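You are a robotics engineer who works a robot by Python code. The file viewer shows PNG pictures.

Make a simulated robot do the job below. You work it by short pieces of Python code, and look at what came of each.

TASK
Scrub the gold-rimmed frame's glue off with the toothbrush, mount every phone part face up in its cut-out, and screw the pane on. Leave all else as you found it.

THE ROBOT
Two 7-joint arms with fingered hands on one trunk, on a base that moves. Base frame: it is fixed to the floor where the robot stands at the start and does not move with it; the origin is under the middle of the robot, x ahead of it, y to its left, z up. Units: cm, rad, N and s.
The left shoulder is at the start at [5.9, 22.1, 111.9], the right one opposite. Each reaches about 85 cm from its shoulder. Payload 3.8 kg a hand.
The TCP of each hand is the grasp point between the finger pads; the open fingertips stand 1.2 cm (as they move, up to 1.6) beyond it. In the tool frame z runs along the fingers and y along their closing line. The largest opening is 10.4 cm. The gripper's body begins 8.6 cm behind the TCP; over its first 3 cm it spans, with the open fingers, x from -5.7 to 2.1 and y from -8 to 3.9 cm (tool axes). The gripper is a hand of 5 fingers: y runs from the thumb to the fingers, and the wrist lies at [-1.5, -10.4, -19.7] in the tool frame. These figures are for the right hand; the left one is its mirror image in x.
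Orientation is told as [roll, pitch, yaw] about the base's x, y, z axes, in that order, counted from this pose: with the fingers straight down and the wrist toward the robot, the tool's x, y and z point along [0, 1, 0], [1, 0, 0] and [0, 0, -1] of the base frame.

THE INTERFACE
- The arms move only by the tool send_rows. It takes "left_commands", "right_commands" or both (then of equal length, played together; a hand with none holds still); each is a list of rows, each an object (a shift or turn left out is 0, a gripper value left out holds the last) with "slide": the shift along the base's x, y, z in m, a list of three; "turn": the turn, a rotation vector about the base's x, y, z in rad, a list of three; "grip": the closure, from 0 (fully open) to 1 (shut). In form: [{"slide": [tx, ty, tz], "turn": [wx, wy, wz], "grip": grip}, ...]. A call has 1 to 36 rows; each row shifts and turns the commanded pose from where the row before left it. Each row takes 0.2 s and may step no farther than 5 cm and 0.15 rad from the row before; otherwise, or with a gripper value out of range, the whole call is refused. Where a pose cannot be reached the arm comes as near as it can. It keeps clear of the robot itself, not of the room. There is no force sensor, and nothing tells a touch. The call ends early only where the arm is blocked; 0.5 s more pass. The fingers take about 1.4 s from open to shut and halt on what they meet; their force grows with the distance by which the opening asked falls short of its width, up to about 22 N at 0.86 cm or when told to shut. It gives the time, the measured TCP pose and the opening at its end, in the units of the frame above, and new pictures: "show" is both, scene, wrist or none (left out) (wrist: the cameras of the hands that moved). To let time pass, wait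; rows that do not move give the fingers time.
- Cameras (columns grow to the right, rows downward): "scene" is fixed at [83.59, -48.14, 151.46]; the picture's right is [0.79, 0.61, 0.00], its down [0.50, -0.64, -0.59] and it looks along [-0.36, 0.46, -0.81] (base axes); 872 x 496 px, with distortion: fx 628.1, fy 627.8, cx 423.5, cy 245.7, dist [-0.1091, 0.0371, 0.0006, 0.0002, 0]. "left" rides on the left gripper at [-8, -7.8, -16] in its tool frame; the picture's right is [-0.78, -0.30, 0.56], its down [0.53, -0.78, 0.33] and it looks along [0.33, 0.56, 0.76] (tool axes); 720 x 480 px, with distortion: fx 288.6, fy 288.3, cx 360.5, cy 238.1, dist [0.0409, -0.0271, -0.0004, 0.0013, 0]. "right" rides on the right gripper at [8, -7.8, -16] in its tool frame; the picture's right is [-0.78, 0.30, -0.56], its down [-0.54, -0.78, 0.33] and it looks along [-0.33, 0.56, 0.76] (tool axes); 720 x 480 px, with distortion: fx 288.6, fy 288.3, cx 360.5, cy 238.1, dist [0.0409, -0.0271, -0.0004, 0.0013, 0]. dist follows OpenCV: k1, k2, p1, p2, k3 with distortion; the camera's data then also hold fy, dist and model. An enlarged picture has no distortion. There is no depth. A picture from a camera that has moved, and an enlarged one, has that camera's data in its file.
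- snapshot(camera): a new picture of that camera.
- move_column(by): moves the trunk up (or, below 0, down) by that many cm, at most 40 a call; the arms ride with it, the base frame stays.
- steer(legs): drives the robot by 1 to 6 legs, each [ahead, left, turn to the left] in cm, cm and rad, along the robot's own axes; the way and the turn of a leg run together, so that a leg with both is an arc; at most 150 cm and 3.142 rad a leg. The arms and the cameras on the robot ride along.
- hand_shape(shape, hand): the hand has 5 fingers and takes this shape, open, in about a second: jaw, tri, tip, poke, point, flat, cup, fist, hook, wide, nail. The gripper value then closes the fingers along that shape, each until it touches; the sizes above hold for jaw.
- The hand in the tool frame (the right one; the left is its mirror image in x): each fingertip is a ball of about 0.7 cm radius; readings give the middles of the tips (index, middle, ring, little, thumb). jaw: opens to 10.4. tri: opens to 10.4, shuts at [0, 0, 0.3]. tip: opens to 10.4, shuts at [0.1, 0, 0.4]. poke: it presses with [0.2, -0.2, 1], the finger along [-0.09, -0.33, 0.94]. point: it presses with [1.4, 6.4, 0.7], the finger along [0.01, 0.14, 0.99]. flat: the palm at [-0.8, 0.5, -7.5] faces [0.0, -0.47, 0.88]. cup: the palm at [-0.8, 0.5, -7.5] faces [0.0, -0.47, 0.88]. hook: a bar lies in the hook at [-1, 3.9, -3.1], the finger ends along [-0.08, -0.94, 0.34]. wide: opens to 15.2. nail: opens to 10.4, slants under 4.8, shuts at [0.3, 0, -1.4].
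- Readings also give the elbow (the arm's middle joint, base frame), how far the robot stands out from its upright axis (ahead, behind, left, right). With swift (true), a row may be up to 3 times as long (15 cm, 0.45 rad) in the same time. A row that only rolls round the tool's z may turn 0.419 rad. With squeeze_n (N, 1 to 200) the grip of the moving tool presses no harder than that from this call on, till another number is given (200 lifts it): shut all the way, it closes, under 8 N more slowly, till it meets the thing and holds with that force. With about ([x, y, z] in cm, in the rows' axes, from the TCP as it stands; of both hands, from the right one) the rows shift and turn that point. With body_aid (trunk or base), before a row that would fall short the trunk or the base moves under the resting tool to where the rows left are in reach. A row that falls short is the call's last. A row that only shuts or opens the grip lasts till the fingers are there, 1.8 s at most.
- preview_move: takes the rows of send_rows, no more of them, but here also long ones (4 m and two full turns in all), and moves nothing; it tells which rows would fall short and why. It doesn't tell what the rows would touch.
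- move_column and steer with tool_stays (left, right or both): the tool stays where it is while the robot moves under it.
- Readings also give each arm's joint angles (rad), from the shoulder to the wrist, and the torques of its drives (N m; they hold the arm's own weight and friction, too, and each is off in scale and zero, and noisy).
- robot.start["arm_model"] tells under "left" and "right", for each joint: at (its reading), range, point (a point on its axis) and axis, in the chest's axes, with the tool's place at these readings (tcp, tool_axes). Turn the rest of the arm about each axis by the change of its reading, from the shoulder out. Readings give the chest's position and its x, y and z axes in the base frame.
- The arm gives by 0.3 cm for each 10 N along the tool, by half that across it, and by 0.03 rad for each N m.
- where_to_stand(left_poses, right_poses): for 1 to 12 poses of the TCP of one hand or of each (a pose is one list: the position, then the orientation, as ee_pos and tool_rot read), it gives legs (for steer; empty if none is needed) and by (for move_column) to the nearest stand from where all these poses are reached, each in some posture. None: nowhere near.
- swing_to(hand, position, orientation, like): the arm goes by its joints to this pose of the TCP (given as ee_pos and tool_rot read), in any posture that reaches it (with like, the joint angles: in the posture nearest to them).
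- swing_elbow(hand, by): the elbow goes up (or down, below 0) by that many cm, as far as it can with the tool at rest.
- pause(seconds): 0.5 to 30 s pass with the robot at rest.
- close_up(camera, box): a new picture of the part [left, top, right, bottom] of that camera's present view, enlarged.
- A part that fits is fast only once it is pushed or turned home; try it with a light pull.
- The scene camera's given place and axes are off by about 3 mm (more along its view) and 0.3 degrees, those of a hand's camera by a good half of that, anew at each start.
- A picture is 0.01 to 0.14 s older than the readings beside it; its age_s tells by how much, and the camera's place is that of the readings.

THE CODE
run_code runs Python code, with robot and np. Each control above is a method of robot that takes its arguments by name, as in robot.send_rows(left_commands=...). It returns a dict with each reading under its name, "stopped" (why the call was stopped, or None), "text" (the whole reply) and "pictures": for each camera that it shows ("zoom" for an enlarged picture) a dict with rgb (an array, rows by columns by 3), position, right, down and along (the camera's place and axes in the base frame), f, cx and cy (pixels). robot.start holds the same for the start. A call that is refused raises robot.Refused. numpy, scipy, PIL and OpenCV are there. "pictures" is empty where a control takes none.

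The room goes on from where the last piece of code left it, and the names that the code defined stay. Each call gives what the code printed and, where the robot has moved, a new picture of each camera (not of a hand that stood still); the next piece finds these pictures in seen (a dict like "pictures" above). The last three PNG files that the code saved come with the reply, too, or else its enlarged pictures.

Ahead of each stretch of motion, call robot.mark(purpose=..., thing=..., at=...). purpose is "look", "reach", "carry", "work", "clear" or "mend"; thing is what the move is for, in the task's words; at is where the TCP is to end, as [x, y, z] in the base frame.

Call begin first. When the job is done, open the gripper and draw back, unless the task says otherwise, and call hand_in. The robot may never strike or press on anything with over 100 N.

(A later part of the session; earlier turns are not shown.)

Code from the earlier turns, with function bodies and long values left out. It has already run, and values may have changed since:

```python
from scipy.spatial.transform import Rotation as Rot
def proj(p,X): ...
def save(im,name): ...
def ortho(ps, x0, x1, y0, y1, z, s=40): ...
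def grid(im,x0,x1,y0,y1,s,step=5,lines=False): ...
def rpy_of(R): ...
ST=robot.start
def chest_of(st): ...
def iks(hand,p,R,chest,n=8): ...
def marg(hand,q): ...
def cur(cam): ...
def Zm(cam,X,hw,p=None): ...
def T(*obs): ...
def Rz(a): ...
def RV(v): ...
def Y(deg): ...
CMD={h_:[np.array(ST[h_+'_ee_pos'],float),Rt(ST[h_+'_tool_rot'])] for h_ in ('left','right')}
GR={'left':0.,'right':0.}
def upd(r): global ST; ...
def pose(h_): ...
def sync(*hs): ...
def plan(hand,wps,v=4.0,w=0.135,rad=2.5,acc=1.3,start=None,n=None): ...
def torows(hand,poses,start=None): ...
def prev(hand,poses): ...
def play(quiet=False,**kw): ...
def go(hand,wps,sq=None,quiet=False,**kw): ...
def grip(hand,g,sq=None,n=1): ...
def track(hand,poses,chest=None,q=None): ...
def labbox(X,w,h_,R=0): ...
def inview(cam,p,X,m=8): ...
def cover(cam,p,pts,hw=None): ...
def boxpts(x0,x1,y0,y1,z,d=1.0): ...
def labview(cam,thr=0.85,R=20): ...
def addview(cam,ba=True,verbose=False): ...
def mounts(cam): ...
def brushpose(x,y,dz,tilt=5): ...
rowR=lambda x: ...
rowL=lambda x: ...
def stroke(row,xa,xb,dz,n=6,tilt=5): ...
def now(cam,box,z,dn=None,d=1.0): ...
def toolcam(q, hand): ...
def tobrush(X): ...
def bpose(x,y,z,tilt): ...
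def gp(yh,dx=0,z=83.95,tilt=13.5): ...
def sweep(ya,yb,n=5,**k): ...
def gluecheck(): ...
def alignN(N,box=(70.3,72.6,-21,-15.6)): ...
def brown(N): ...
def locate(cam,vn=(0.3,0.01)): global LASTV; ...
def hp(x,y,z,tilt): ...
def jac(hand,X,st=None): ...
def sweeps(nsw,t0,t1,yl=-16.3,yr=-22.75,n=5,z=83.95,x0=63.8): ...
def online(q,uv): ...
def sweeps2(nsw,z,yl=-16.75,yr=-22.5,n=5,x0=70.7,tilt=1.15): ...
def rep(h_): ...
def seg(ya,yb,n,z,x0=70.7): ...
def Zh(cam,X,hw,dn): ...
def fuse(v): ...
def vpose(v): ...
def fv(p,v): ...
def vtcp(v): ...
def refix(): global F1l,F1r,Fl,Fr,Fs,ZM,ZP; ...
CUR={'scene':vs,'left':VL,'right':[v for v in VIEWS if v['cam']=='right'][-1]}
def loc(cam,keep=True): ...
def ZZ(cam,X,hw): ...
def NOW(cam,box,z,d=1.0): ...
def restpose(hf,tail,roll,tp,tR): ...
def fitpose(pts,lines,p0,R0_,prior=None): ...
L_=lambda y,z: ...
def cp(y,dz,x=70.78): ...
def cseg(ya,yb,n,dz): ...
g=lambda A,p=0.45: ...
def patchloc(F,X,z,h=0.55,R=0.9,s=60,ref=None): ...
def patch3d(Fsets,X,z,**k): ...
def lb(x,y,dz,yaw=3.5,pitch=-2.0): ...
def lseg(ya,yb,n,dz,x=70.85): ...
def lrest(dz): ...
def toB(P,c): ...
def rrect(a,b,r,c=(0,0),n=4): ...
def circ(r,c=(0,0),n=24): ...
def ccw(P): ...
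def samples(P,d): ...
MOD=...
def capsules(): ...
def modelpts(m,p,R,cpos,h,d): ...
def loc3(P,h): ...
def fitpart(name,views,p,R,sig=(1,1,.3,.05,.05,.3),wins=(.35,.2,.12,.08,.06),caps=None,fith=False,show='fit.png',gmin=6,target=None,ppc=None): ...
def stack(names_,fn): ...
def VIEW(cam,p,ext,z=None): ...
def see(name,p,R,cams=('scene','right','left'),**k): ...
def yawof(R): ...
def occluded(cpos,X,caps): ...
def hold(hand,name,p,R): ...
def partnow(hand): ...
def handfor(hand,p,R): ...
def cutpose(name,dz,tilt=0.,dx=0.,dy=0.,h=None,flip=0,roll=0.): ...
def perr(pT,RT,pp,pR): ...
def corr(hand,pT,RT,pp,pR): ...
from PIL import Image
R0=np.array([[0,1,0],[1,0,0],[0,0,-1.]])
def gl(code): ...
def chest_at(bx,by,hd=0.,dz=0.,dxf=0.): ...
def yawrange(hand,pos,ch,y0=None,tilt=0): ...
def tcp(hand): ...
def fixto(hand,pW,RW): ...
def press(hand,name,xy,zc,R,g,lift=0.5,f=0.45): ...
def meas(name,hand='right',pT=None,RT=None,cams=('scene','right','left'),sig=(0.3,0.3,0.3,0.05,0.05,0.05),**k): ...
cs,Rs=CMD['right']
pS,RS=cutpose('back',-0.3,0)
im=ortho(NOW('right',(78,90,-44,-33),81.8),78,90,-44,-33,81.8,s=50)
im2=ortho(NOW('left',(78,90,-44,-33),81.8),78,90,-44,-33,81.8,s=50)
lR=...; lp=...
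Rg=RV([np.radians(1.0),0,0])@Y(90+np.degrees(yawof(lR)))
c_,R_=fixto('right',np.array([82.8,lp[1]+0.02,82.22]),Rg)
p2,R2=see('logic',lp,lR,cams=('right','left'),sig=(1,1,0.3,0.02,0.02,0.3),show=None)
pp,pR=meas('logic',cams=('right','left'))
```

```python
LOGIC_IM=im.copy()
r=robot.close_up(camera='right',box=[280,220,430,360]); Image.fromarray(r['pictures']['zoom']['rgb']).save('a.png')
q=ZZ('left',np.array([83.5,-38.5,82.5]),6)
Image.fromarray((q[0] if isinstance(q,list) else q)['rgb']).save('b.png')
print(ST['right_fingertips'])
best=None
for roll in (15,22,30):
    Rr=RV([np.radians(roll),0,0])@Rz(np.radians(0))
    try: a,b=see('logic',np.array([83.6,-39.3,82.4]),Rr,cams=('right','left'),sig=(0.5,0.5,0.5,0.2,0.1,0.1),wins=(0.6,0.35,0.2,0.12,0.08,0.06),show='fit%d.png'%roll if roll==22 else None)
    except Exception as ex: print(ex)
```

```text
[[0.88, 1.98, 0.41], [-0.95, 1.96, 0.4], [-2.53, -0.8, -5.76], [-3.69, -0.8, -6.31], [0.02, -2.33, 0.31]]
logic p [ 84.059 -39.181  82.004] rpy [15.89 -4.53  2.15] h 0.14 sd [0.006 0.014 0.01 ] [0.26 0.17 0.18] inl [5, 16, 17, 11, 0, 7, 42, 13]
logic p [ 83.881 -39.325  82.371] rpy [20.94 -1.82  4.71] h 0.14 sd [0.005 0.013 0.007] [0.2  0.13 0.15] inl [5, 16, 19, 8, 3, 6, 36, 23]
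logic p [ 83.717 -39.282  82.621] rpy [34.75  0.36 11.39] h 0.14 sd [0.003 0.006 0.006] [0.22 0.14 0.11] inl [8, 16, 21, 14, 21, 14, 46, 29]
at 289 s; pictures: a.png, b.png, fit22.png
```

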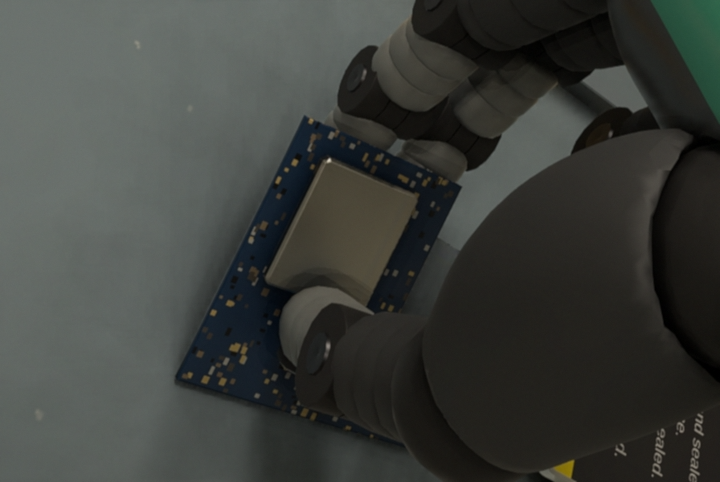

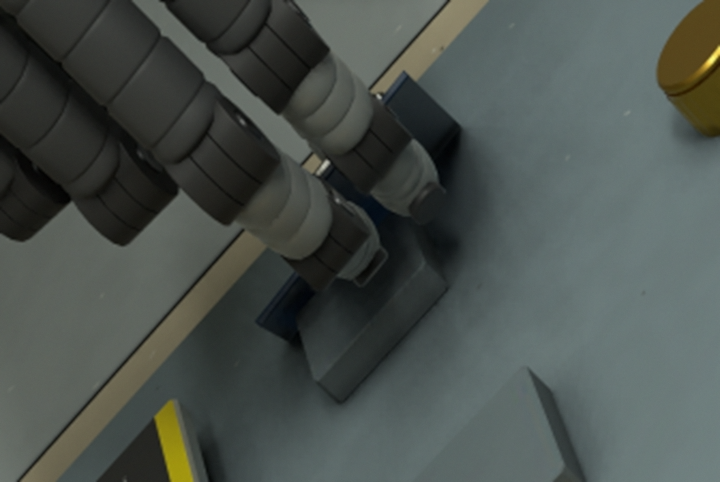

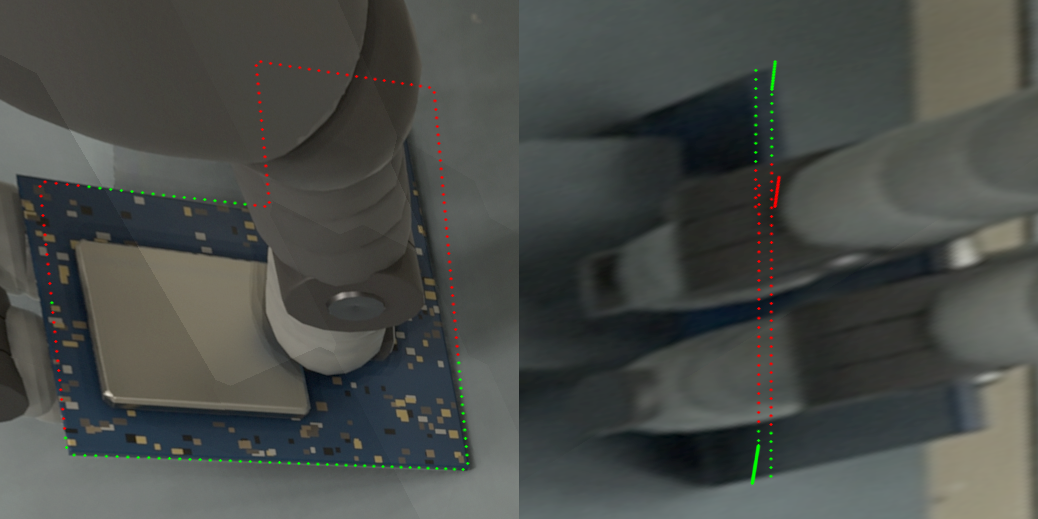

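```python
a,b=see('logic',a,b,cams=('right','left'),sig=(0.5,0.5,0.5,0.2,0.1,0.1))
pt,Qt=vtcp(CUR['right'])
for nm,tp in zip(['index','middle','thumb'],[ST['right_fingertips'][i] for i in (0,1,4)]):
    w=pt+Qt@np.array(tp); print(nm,np.round(w,2),'in board axes',np.round(b.T@(w-a),2))
for v in MOD['logic']['poly']: print(v,np.round(a+b@np.array([v[0],v[1],0]),2))
r=robot.close_up(camera='right',box=[290,235,400,345]); Image.fromarray(r['pictures']['zoom']['rgb']).save('a.png')
```

```text
logic p [ 83.715 -39.282  82.623] rpy [34.83  0.35 11.43] h 0.14 sd [0.003 0.006 0.006] [0.22 0.13 0.11] inl [11, 16, 24, 11, 19, 14, 47, 28]
index [ 81.86 -36.73  82.95] in board axes [-1.31  2.54 -1.37]
middle [ 83.69 -36.71  82.97] in board axes [ 0.49  2.27 -1.15]
thumb [ 82.82 -41.02  82.98] in board axes [-1.23 -1.05  1.16]
[2.9, -2.7] [ 86.99 -40.88  81.06]
[2.9, -0.2] [ 86.59 -38.87  82.49]
[0.8, -0.2] [ 84.53 -39.28  82.5 ]
[0.8, 2.7] [ 84.07 -36.95  84.16]
[-2.9, 2.7] [ 80.44 -37.68  84.18]
[-2.9, -2.7] [ 81.3  -42.03  81.1 ]
at 289 s; pictures: fit.png, a.png
```

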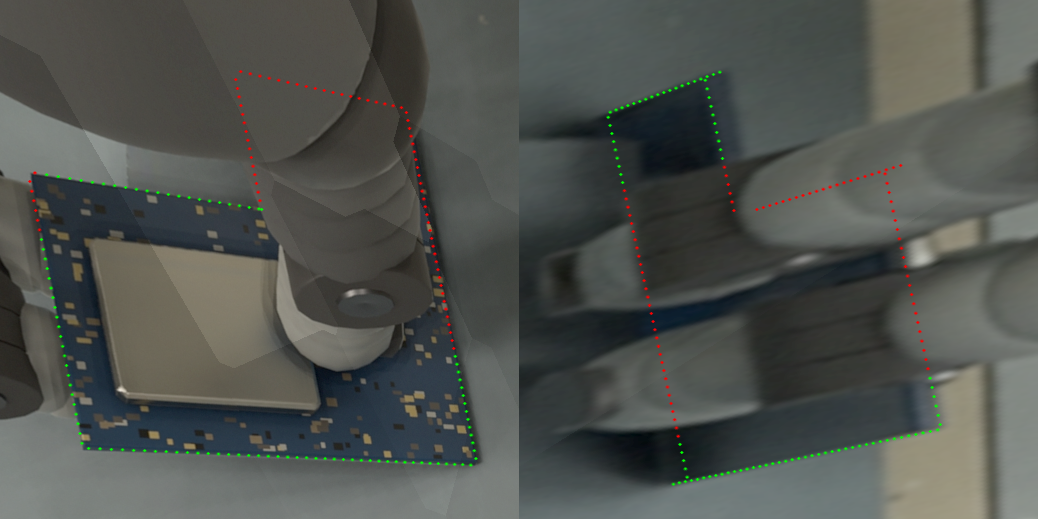

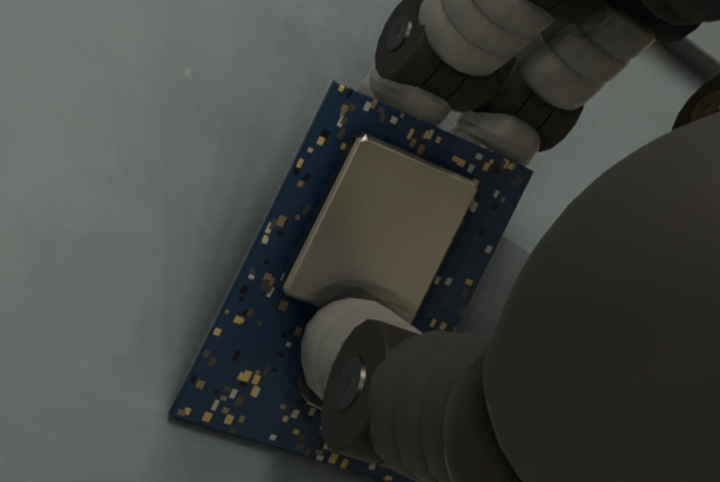

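```python
robot.mark(purpose='mend',thing='logic board',at=[82.8,-38.7,83.3])
rows=[{'grip':float(g_)} for g_ in (0.78,0.72,0.66,0.60,0.54,0.48,0.42,0.38)]
r_=robot.send_rows(right_commands=rows,squeeze_n=8); upd(r_); GR['right']=0.38; rep('right')
loc('right')
lp,lR=see('logic',np.array([83.7,-39.0,81.82]),Rz(np.radians(8)),cams=('right','left'),sig=(0.5,0.5,0.1,0.02,0.02,0.1),wins=(0.6,0.35,0.2,0.12,0.08,0.06))
```

```text
right t 292.6 pos [ 82.81 -38.79  83.4 ] err [ 0.05 -0.24  0.13] [ 0.002 -0.001 -0.005] open 6.24 q [ 1.51  0.87 -1.44  0.98  2.14 -1.42 -1.58] elb [51.86, -50.11, 107.46] tau [18.09, 0.8, 9.38, 1.44, 0.89, -0.02, 0.04]
right 5 labels, mean off [-0.091 -0.138  0.   ] sd [0.012 0.028 0.   ]
  right tcp [ 82.79 -38.73  83.36] vs cmd [ 0.03 -0.18  0.09] dn [0.023 0.007 0.009 0.    0.    0.   ]
logic p [ 83.833 -39.082  81.841] rpy [0.67 0.61 7.52] h 0.14 sd [0.004 0.006 0.007] [0.15 0.15 0.11] inl [8, 13, 27, 9, 22, 18, 2, 38, 26]
at 293 s; pictures: scene, right, fit.png
```

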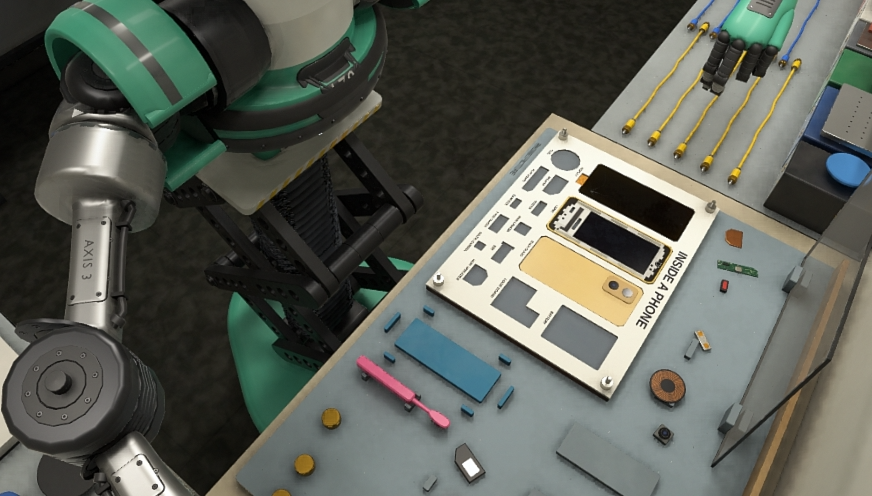

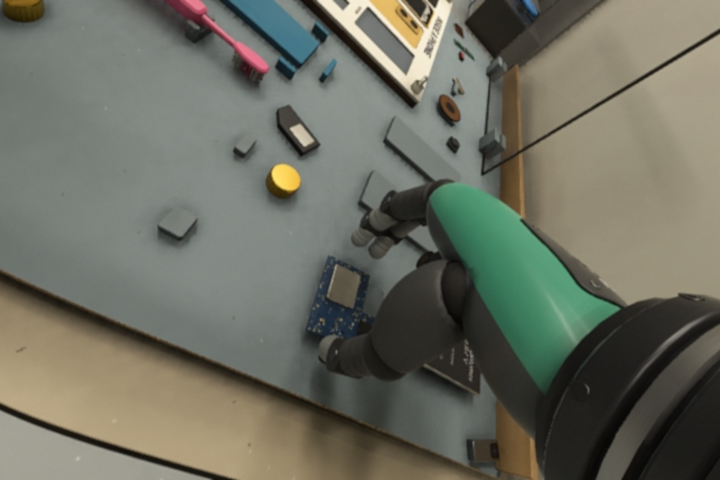

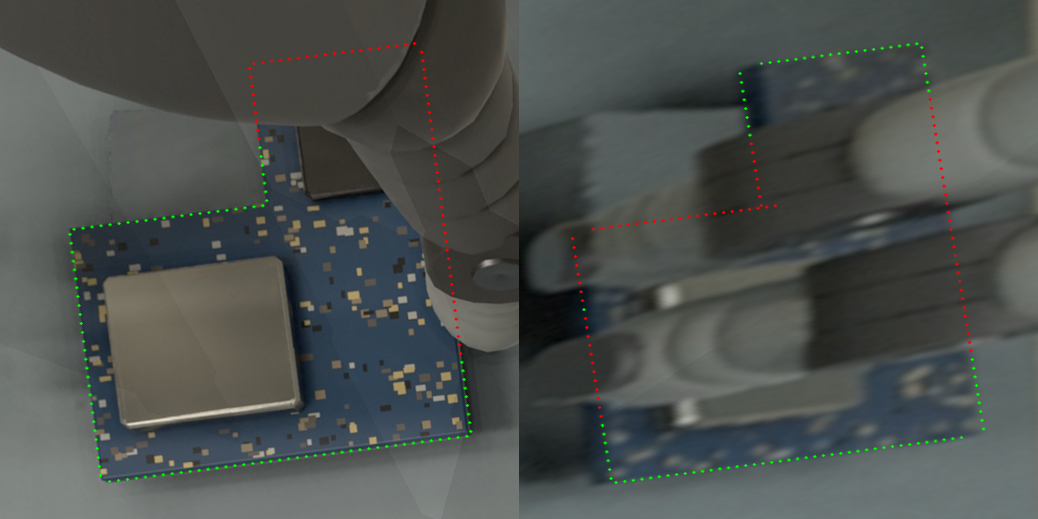

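```python
yl=np.degrees(yawof(lR)); Rl=Rz(np.radians(yl))
gl_=lp+Rl@np.array([-1.05,0.6,0])
Rg=Y(yl)
robot.mark(purpose='reach',thing='logic board',at=[float(gl_[0]),float(gl_[1]),82.3])
cs,Rs=CMD['right']
go('right',[(cs+[0,0,1.5],Rs,None,1.5),(np.array([gl_[0],gl_[1],86.5]),Rg,0.1,1.5)],rad=0.7)
r_=robot.hand_shape(shape='nail',hand='right'); upd(r_); GR['right']=0.0; print(r_['right_fingertips'],r_['right_opening'])
go('right',[(np.array([gl_[0],gl_[1],84.0]),Rg,0.56,0.5)])
print(ST['right_fingertips'])
loc('right')
r=robot.close_up(camera='right',box=[270,190,450,380]); Image.fromarray(r['pictures']['zoom']['rgb']).save('a.png')
q=ZZ('left',np.array([gl_[0],gl_[1],83.3]),6)
Image.fromarray((q[0] if isinstance(q,list) else q)['rgb']).save('b.png')
```

```text
right t 295.8 pos [ 82.74 -38.68  86.63] err [ 0.03 -0.05  0.13] [ 0.005 -0.002 -0.001] open 9.19 q [ 1.64  1.24 -1.61  1.79  1.18 -0.87  0.57] elb [43.36, -56.25, 110.66] tau [13.82, -0.39, 12.21, 1.16, -0.21, 0.81, 0.0]
[[-0.03, 5.85, 0.32], [-0.87, -0.29, -4.6], [-2.52, -0.71, -5.56], [-3.58, -0.81, -6.27], [-0.01, -6.06, 0.07]] 10.31
right t 298.4 pos [ 82.65 -38.73  83.97] err [-0.06 -0.1  -0.03] [0.004 0.002 0.002] open 4.86 q [ 1.6   1.23 -1.63  1.77  1.14 -0.82  0.59] elb [43.45, -55.91, 109.78] tau [13.59, 0.72, 11.72, 1.41, -0.21, 0.95, 0.06]
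[[0.08, 3.18, -1.12], [-0.79, -0.33, -4.68], [-2.52, -0.71, -5.56], [-3.67, -0.85, -6.18], [0.1, -3.15, -1.38]]
right no labels
  right tcp [ 82.66 -38.65  84.07] vs cmd [-0.05 -0.02  0.07] dn [0. 0. 0. 0. 0. 0.]
at 298 s; pictures: scene, right, a.png, b.png
```

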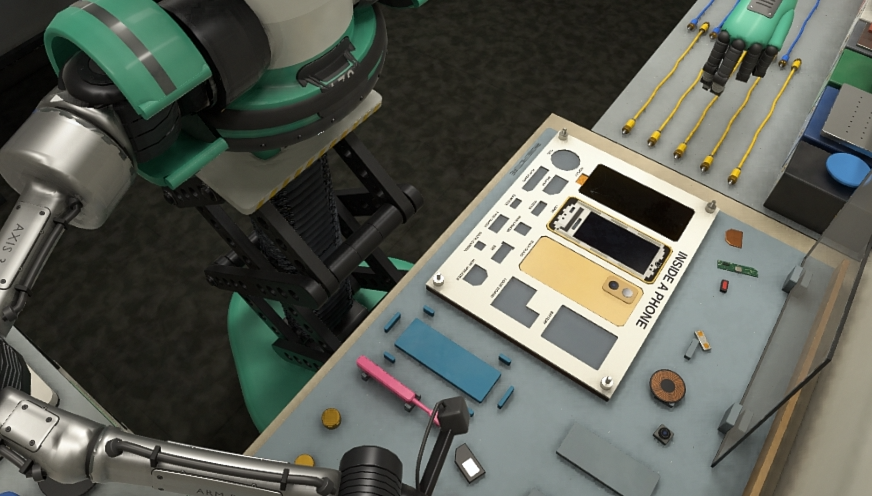

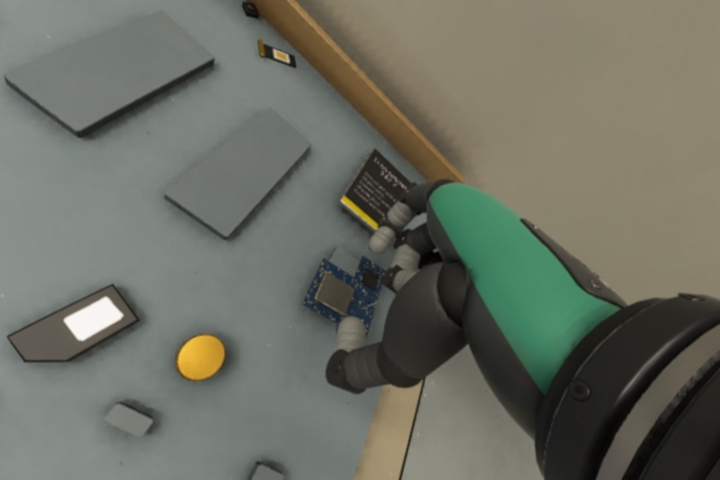

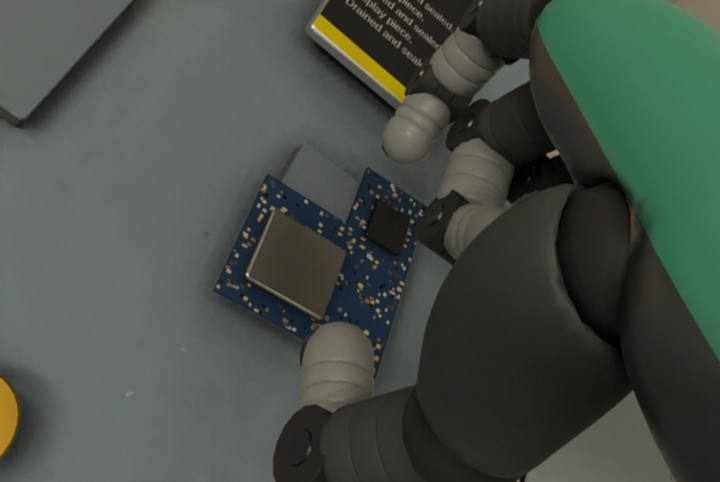

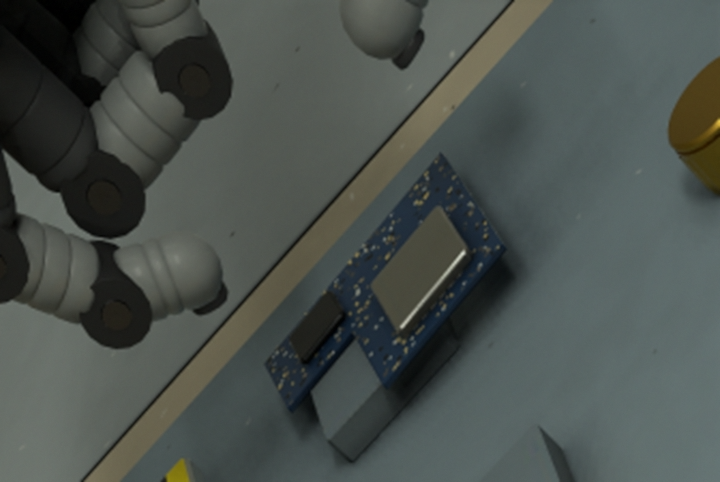

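```python
import cv2
def side(cam,hand,ext=(-5.5,5.5,-4,1.5),s=100,x=0.08,hw=None,pq=None):
    """view of the tool's y-z plane (at tool x) as seen by cam; rows: z down"""
    pt,Qt=pq if pq is not None else vtcp(CUR[hand])
    ys=np.arange(ext[0],ext[1],1/s); zs=np.arange(ext[2],ext[3],1/s)
    YY,ZZ_=np.meshgrid(ys,zs)
    W=pt+np.stack([np.full_like(YY,x),YY,ZZ_],-1)@Qt.T
    q=ZZ(cam,pt+Qt@np.array([x,(ext[0]+ext[1])/2,(ext[2]+ext[3])/2]),hw or (ext[1]-ext[0])/2*1.05)
    q=q[0] if isinstance(q,list) else q
    uv=proj(q,W.reshape(-1,3)).reshape(*YY.shape,2).astype(np.float32)
    im=cv2.remap(q['rgb'],uv[...,0],uv[...,1],cv2.INTER_CUBIC)
    im=np.clip(255*(im/255.)**0.7,0,255).astype(np.uint8)
    for yy in np.arange(np.ceil(ext[0]),ext[1]):
        for zz in np.arange(np.ceil(ext[2]),ext[3]):
            cv2.circle(im,(int((yy-ext[0])*s),int((zz-ext[2])*s)),2,(255,0,0),-1)
    for i in (0,4):
        tp=ST[hand+'_fingertips'][i]
        cv2.circle(im,(int((tp[1]-ext[0])*s),int((tp[2]-ext[2])*s)),int(0.7*s),(0,255,0),1)
    return im
save(side('left','right'),'a.png')
```

```text
at 298 s; pictures: a.png
```

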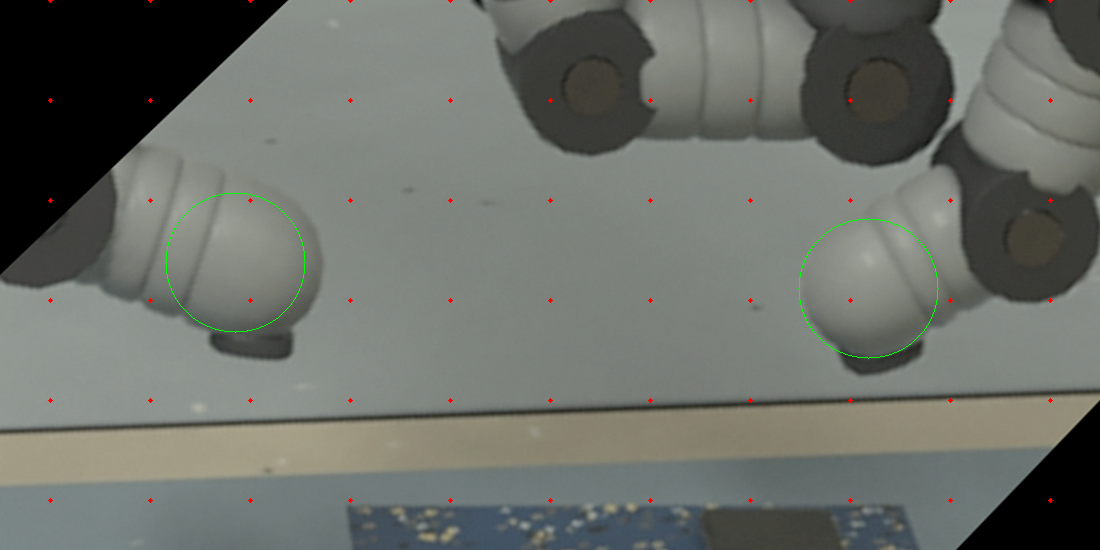

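```python
FLATZ=(0.5,0.5,0.001,0.001,0.001,0.1)
lq,lQ=see('logic',np.array([lp[0],lp[1],81.82]),Rz(yawof(lR)),cams=('right',),sig=FLATZ,show=None)
yl=np.degrees(yawof(lQ)); Rl=Rz(np.radians(yl))
gq=lq+Rl@np.array([-1.05-0.1,0.6+0.08-0.08,0])
Rg=Rl@RV([0,np.radians(-1.0),0])@Y(0)
c_,R_=fixto('right',np.array([gq[0],gq[1],81.22]),Rg)
print(c_)
go('right',[(c_+[0,0,0.7],R_,0.63,0.7),(c_,R_,0.63,0.35)],rad=0.3)
print(ST['right_fingertips'])
loc('right')
save(side('left','right'),'a.png')
r=robot.close_up(camera='right',box=[290,210,430,360]); Image.fromarray(r['pictures']['zoom']['rgb']).save('b.png')
```

```text
logic p [ 83.817 -39.024  81.82 ] rpy [0.02 0.02 7.41] h 0.14 sd [0.004 0.004 0.001] [0.06 0.05 0.11] inl [9, 16, 4, 32, 1, 41]
[ 82.64965977 -38.55259854  81.15307731]
right t 299.9 pos [ 82.61 -38.71  81.26] err [-0.04 -0.16  0.11] [-0.004  0.001  0.005] open 3.67 q [ 1.54  1.21 -1.64  1.76  1.05 -0.75  0.64] elb [43.63, -55.97, 109.12] tau [13.88, 0.77, 11.69, 1.33, -0.21, 1.0, 0.06]
[[0.2, 2.45, -1.38], [-0.88, -0.34, -4.67], [-2.49, -0.68, -5.62], [-3.58, -0.78, -6.25], [0.12, -2.75, -1.41]]
right no labels
  right tcp [ 82.64 -38.67  81.33] vs cmd [-0.01 -0.11  0.18] dn [0. 0. 0. 0. 0. 0.]
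at 300 s; pictures: scene, right, a.png, b.png
```

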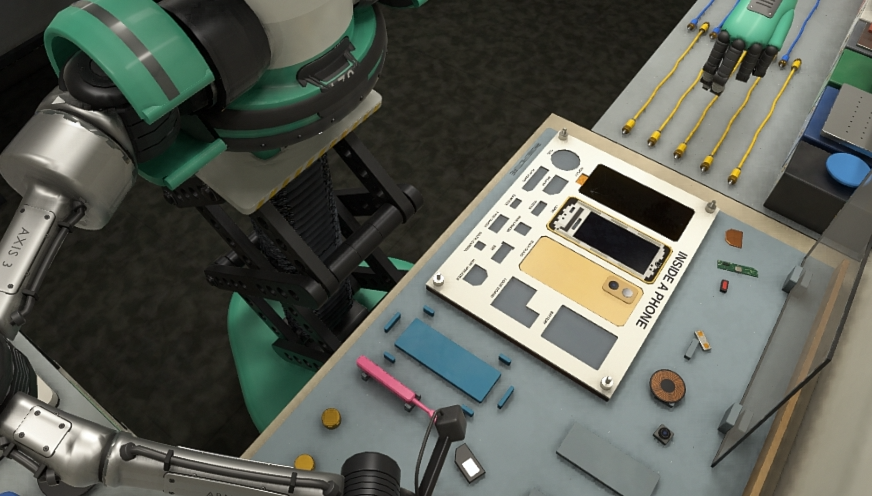

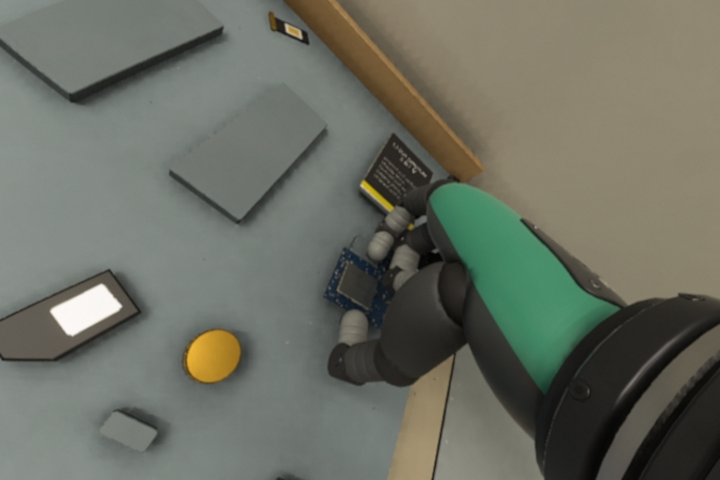

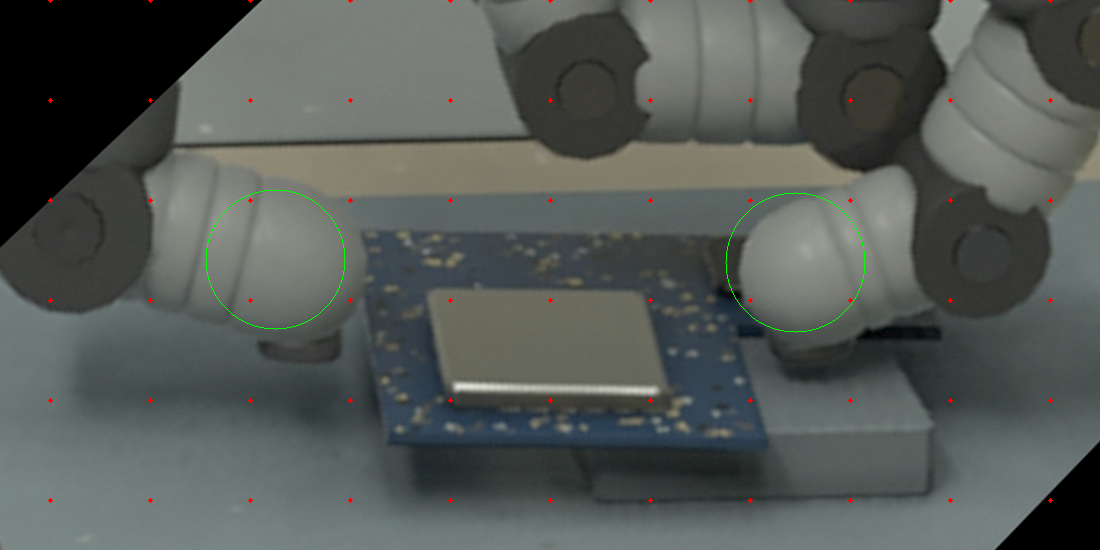

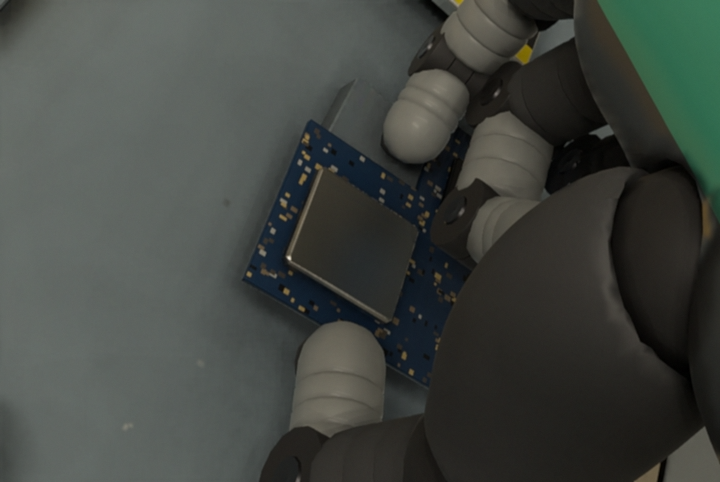

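```python
cs,Rs=CMD['right']
go('right',[(cs+[0,0.05,-0.33],Rs,None,0.3)])
print(ST['right_fingertips'])
grip('right',1.0,sq=5)
loc('right')
save(side('left','right'),'a.png')
p2,R2=see('logic',lq,lQ,cams=('right','left'),sig=(1,1,0.3,0.05,0.05,0.3))
```

```text
right t 300.6 pos [ 82.82 -38.67  81.02] err [ 0.17 -0.17  0.2 ] [-0.002 -0.001  0.006] open 3.76 q [ 1.53  1.21 -1.64  1.75  1.04 -0.74  0.65] elb [43.73, -56.1, 109.06] tau [11.93, 0.35, 10.07, 1.12, -0.02, 0.57, -0.1]
[[0.17, 2.57, -1.36], [-0.92, -0.27, -4.76], [-2.43, -0.66, -5.57], [-3.58, -0.78, -6.25], [0.12, -2.75, -1.41]]
right t 301.7 pos [ 82.78 -38.63  80.99] err [ 0.13 -0.13  0.17] [-0.004 -0.001  0.004] open 3.28 q [ 1.53  1.21 -1.64  1.76  1.04 -0.74  0.65] elb [43.73, -56.1, 109.06] tau [11.59, 0.56, 9.26, 1.39, 0.04, 0.06, -0.04]
tips [[0.2, 2.32, -1.4], [-0.85, -0.31, -5.13], [-2.52, -0.66, -5.88], [-3.54, -0.86, -6.51], [0.18, -2.39, -1.5]]
right no labels
  right tcp [ 82.74 -38.58  81.03] vs cmd [ 0.09 -0.08  0.21] dn [0. 0. 0. 0. 0. 0.]
logic p [ 83.826 -39.054  81.792] rpy [0.19 1.43 5.55] h 0.14 sd [0.012 0.01  0.007] [0.11 0.28 0.33] inl [10, 3, 15, 7, 29, 26]
at 302 s; pictures: scene, right, a.png, fit.png
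```

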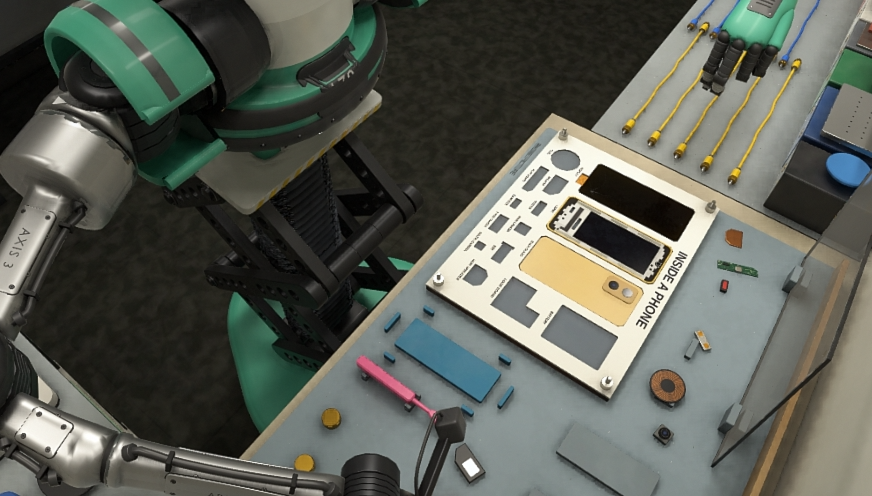

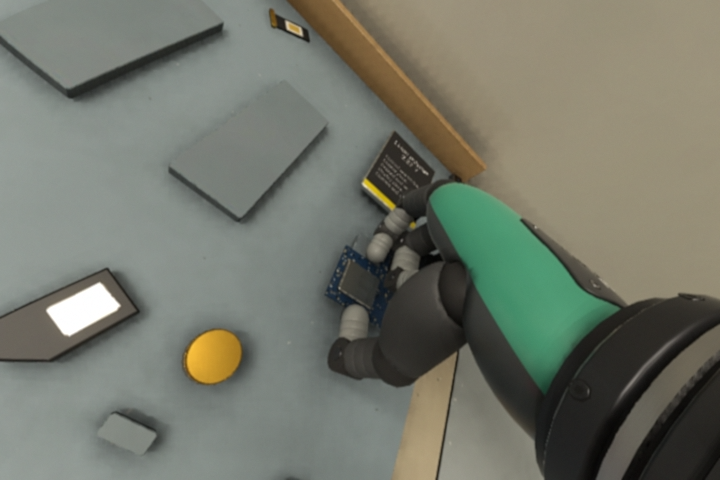

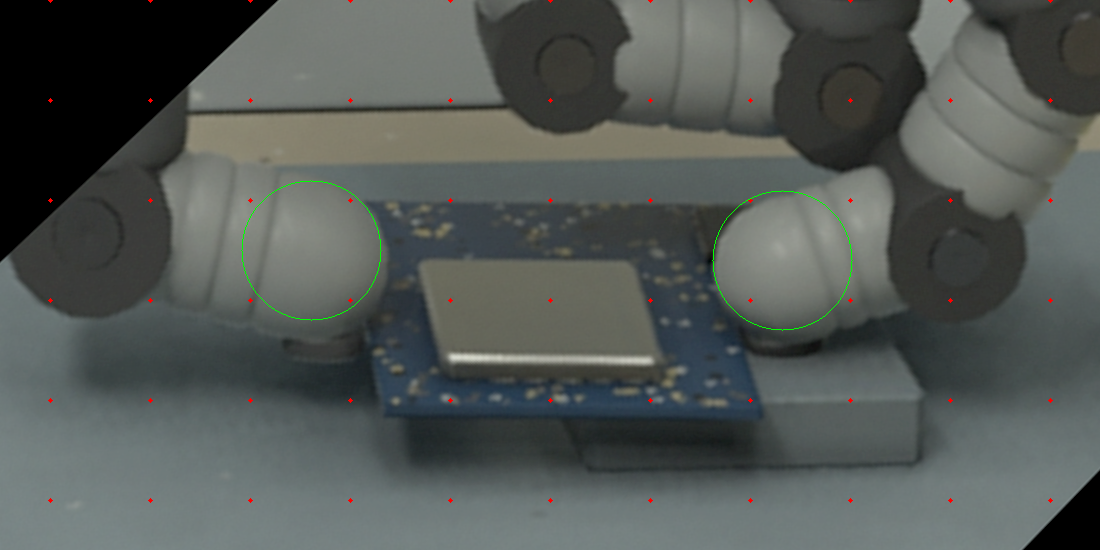

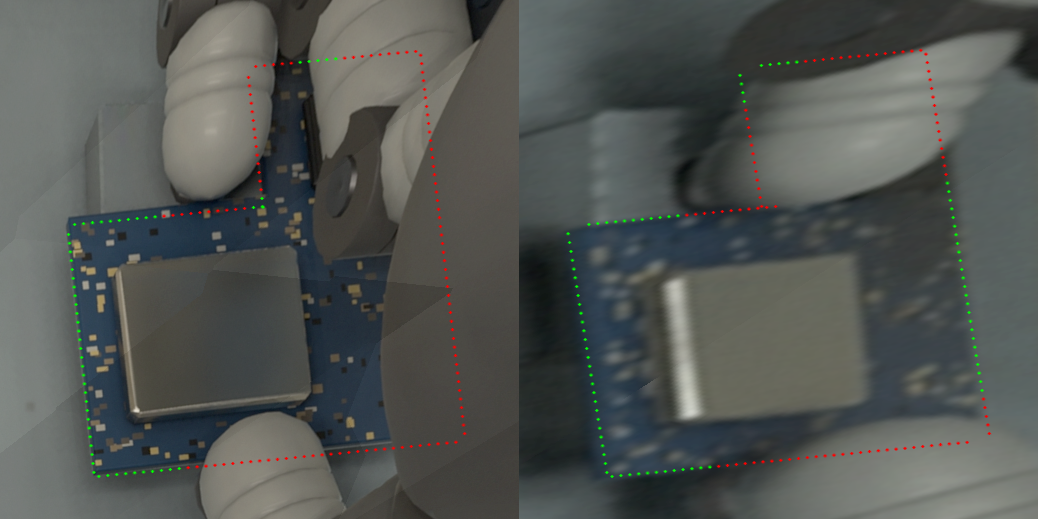

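```python
hold('right','logic',p2,R2)
robot.mark(purpose='carry',thing='logic board',at=[66.0,-7.1,82.5])
cs,Rs=CMD['right']
go('right',[(cs+[0,0,1.2],Rs,None,0.5)])
print(ST['right_fingertips'])
pp,pR=meas('logic',cams=('right','left'),wins=(0.5,0.35,0.2,0.12,0.08,0.06))
save(side('left','right'),'a.png')
```

```text
right t 302.7 pos [ 82.54 -38.7   82.05] err [-0.11 -0.2   0.03] [-0.002  0.001  0.004] open 3.23 q [ 1.55  1.22 -1.63  1.78  1.06 -0.77  0.64] elb [43.63, -56.26, 109.44] tau [14.47, 0.65, 11.79, 1.46, -0.05, 0.86, -0.07]
[[0.2, 2.32, -1.4], [-0.76, -0.19, -5.71], [-2.47, -0.62, -6.27], [-3.71, -0.63, -6.84], [0.18, -2.39, -1.5]]
right no labels
  right tcp [ 82.46 -38.61  82.06] vs cmd [-0.19 -0.11  0.04] dn [0. 0. 0. 0. 0. 0.]
logic p [ 83.598 -39.049  82.894] rpy [1.18 0.5  6.01] h 0.14 sd [0.011 0.01  0.007] [0.12 0.28 0.31] inl [17, 3, 15, 13, 20, 26]
 in hand:  to go [-0.055 -0.033 -0.078] [-1.02  0.96 -0.46]
at 303 s; pictures: scene, right, fit.png, a.png
```

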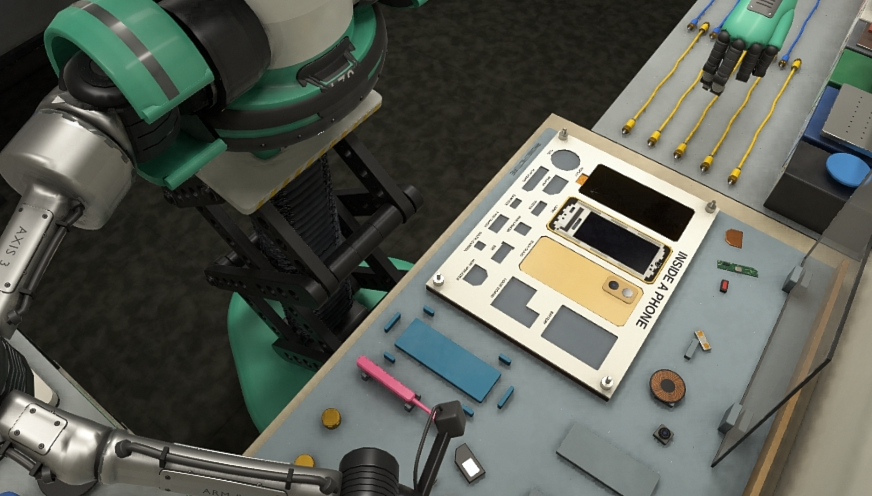

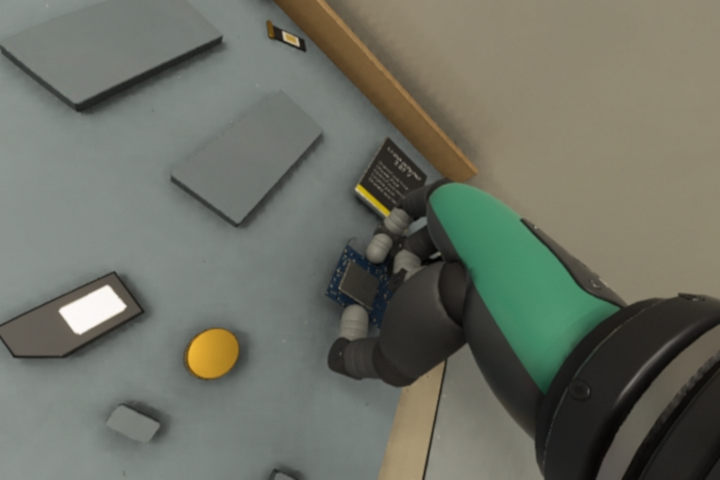

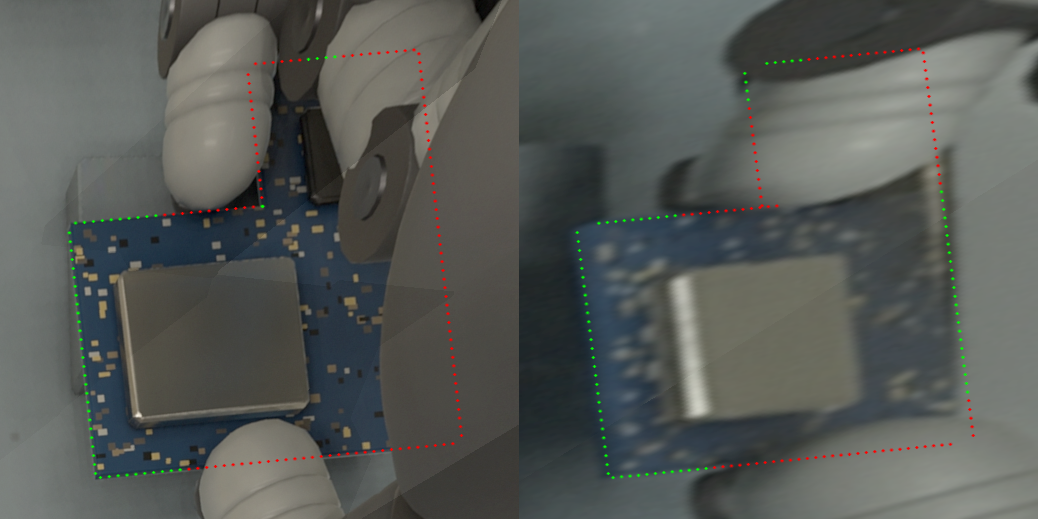

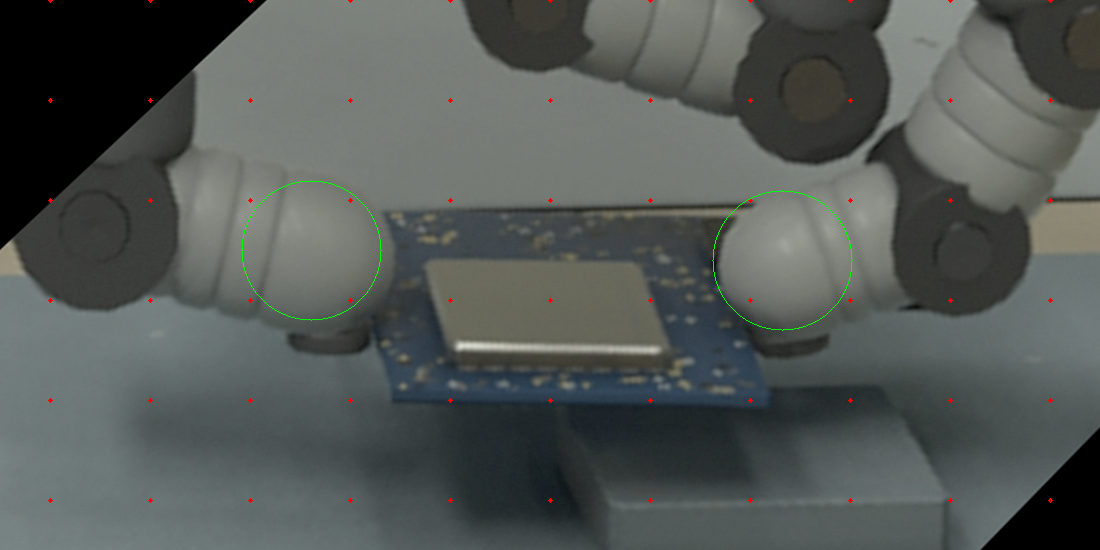

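```python
hold('right','logic',pp,pR)
pT,RT=cutpose('logic',0.7,0)
c_,R_=corr('right',pT,RT,pp,pR)
cs,Rs=CMD['right']
wps=[(cs+[-0.3,0.5,3.2],Rs,None,2.0),(np.array([c_[0]+1,c_[1]-2,85.2]),R_,None,3.5),(c_+[0,0,1.0],R_,None,2.0),(c_,R_,None,0.7)]
print(prev('right',plan('right',wps)))
robot.mark(purpose='carry',thing='logic board',at=[float(x) for x in c_])
go('right',wps)
pp,pR=meas('logic','right',pT,RT,wins=(0.5,0.35,0.2,0.12,0.08,0.06))
```

```text
every row is in reach
right t 306.3 pos [66.33 -7.09 82.29] err [ 0.15 -0.05  0.04] [-0.001 -0.004 -0.   ] open 3.23 q [ 1.5   0.51 -1.7   2.19  0.58 -1.59  1.67] elb [57.29, -41.4, 105.19] tau [13.94, -1.05, 10.03, 2.01, -0.61, -0.12, 0.04]
right 10 labels, mean off [-0.036 -0.009  0.   ] sd [0.05  0.018 0.   ]
  right tcp [66.28 -7.04 82.28] vs cmd [0.1  0.   0.04] dn [-0.012 -0.005 -0.046 -0.    -0.    -0.   ]
logic p [67.333 -7.528 83.069] rpy [6.57 0.14 1.15] h 0.14 sd [0.005 0.004 0.005] [0.08 0.16 0.09] inl [11, 1, 35, 20, 2, 21, 3, 15, 55]
 in hand:  to go [ 0.039 -0.026  0.07 ] [-6.51 -0.45  0.28]
 target:  to go [-0.257 -0.122  0.071] [-6.57 -0.3   0.48]
at 306 s; pictures: scene, right, fit.png
```

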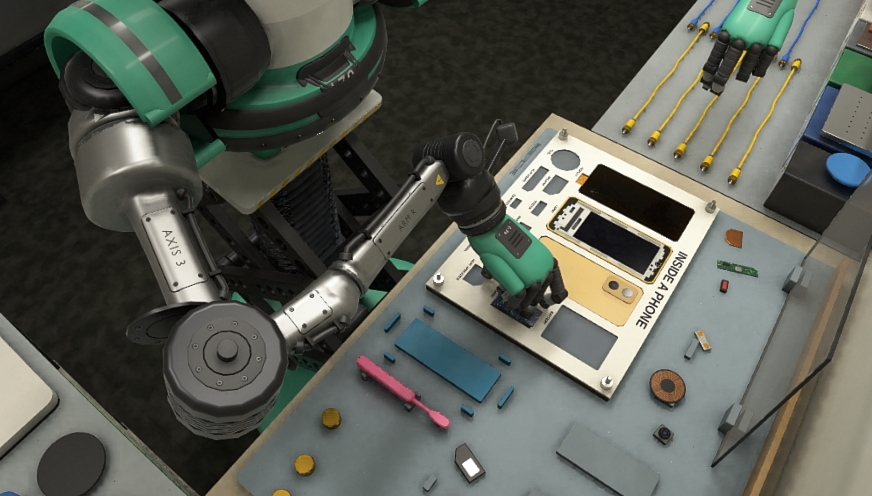

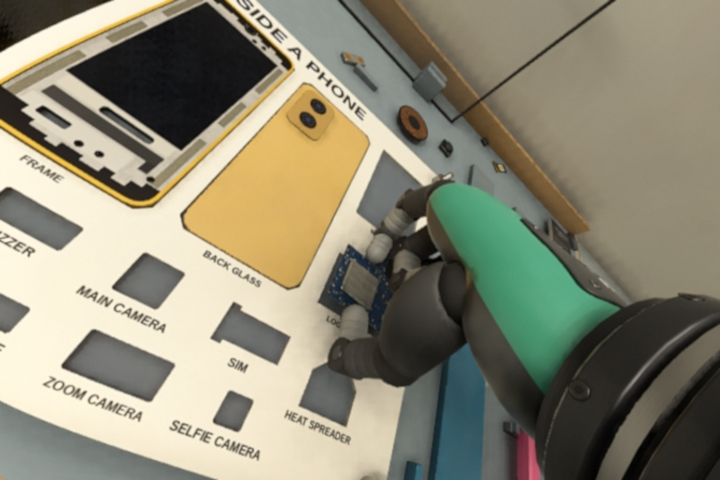

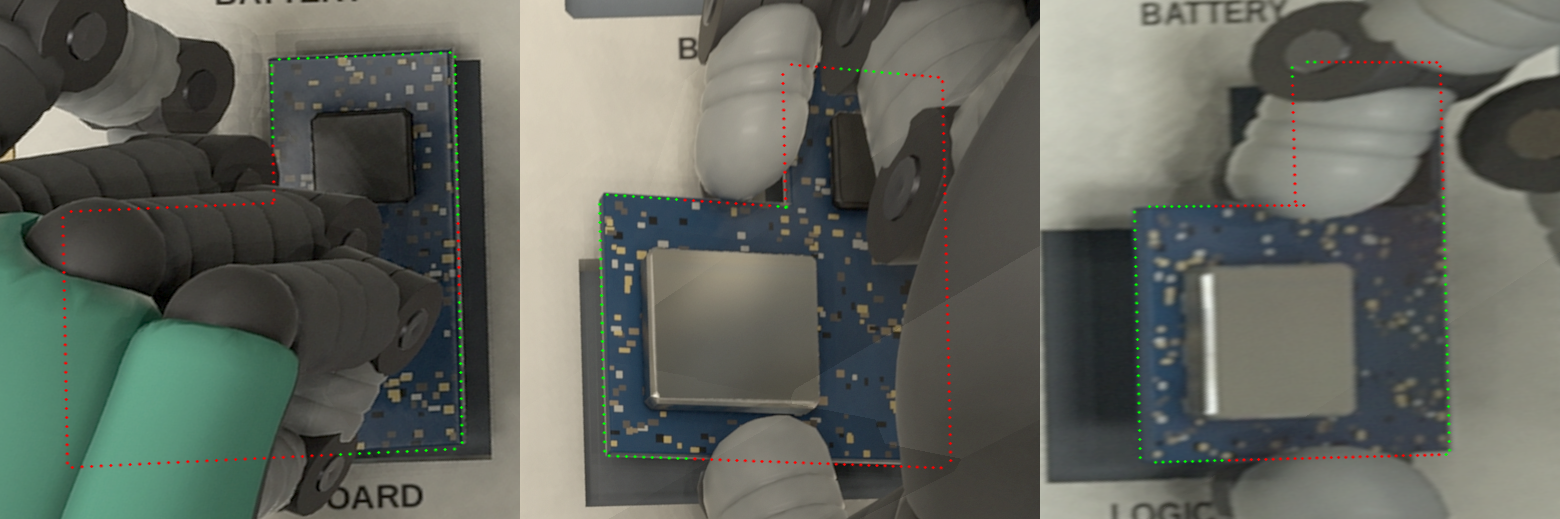

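```python
hold('right','logic',pp,pR)
pT,RT=cutpose('logic',0.42,0,roll=6.5)
print(rpy_of(Rz(0)@R0),np.degrees(Rot.from_matrix(RT).as_euler('xyz')))
c_,R_=corr('right',pT,RT,pp,pR)
robot.mark(purpose='carry',thing='logic board',at=[float(x) for x in c_])
go('right',[(c_,R_,None,0.25)])
pp,pR=meas('logic','right',pT,RT)
```

```text
[0. 0. 0.] [6.5        0.         1.61601306]
right t 307.0 pos [66.   -7.32 82.18] err [ 0.08 -0.12  0.15] [-0.002 -0.     0.001] open 3.23 q [ 1.5   0.52 -1.7   2.2   0.58 -1.58  1.67] elb [56.76, -41.57, 105.03] tau [14.23, -0.66, 9.74, 2.38, -0.64, -0.02, -0.05]
right 10 labels, mean off [-0.002 -0.058  0.   ] sd [0.015 0.026 0.   ]
  right tcp [66.03 -7.23 82.11] vs cmd [ 0.11 -0.03  0.08] dn [-0.064 -0.062  0.002 -0.001 -0.     0.002]
logic p [67.112 -7.797 82.825] rpy [6.55 0.27 1.81] h 0.14 sd [0.005 0.004 0.004] [0.08 0.16 0.11] inl [20, 1, 39, 9, 0, 2, 3, 17, 52]
 in hand:  to go [-0.019  0.091  0.073] [-0.02 -0.17 -0.25]
 target:  to go [-0.029  0.124  0.034] [-0.04 -0.27 -0.19]
at 307 s; pictures: scene, fit.png
```

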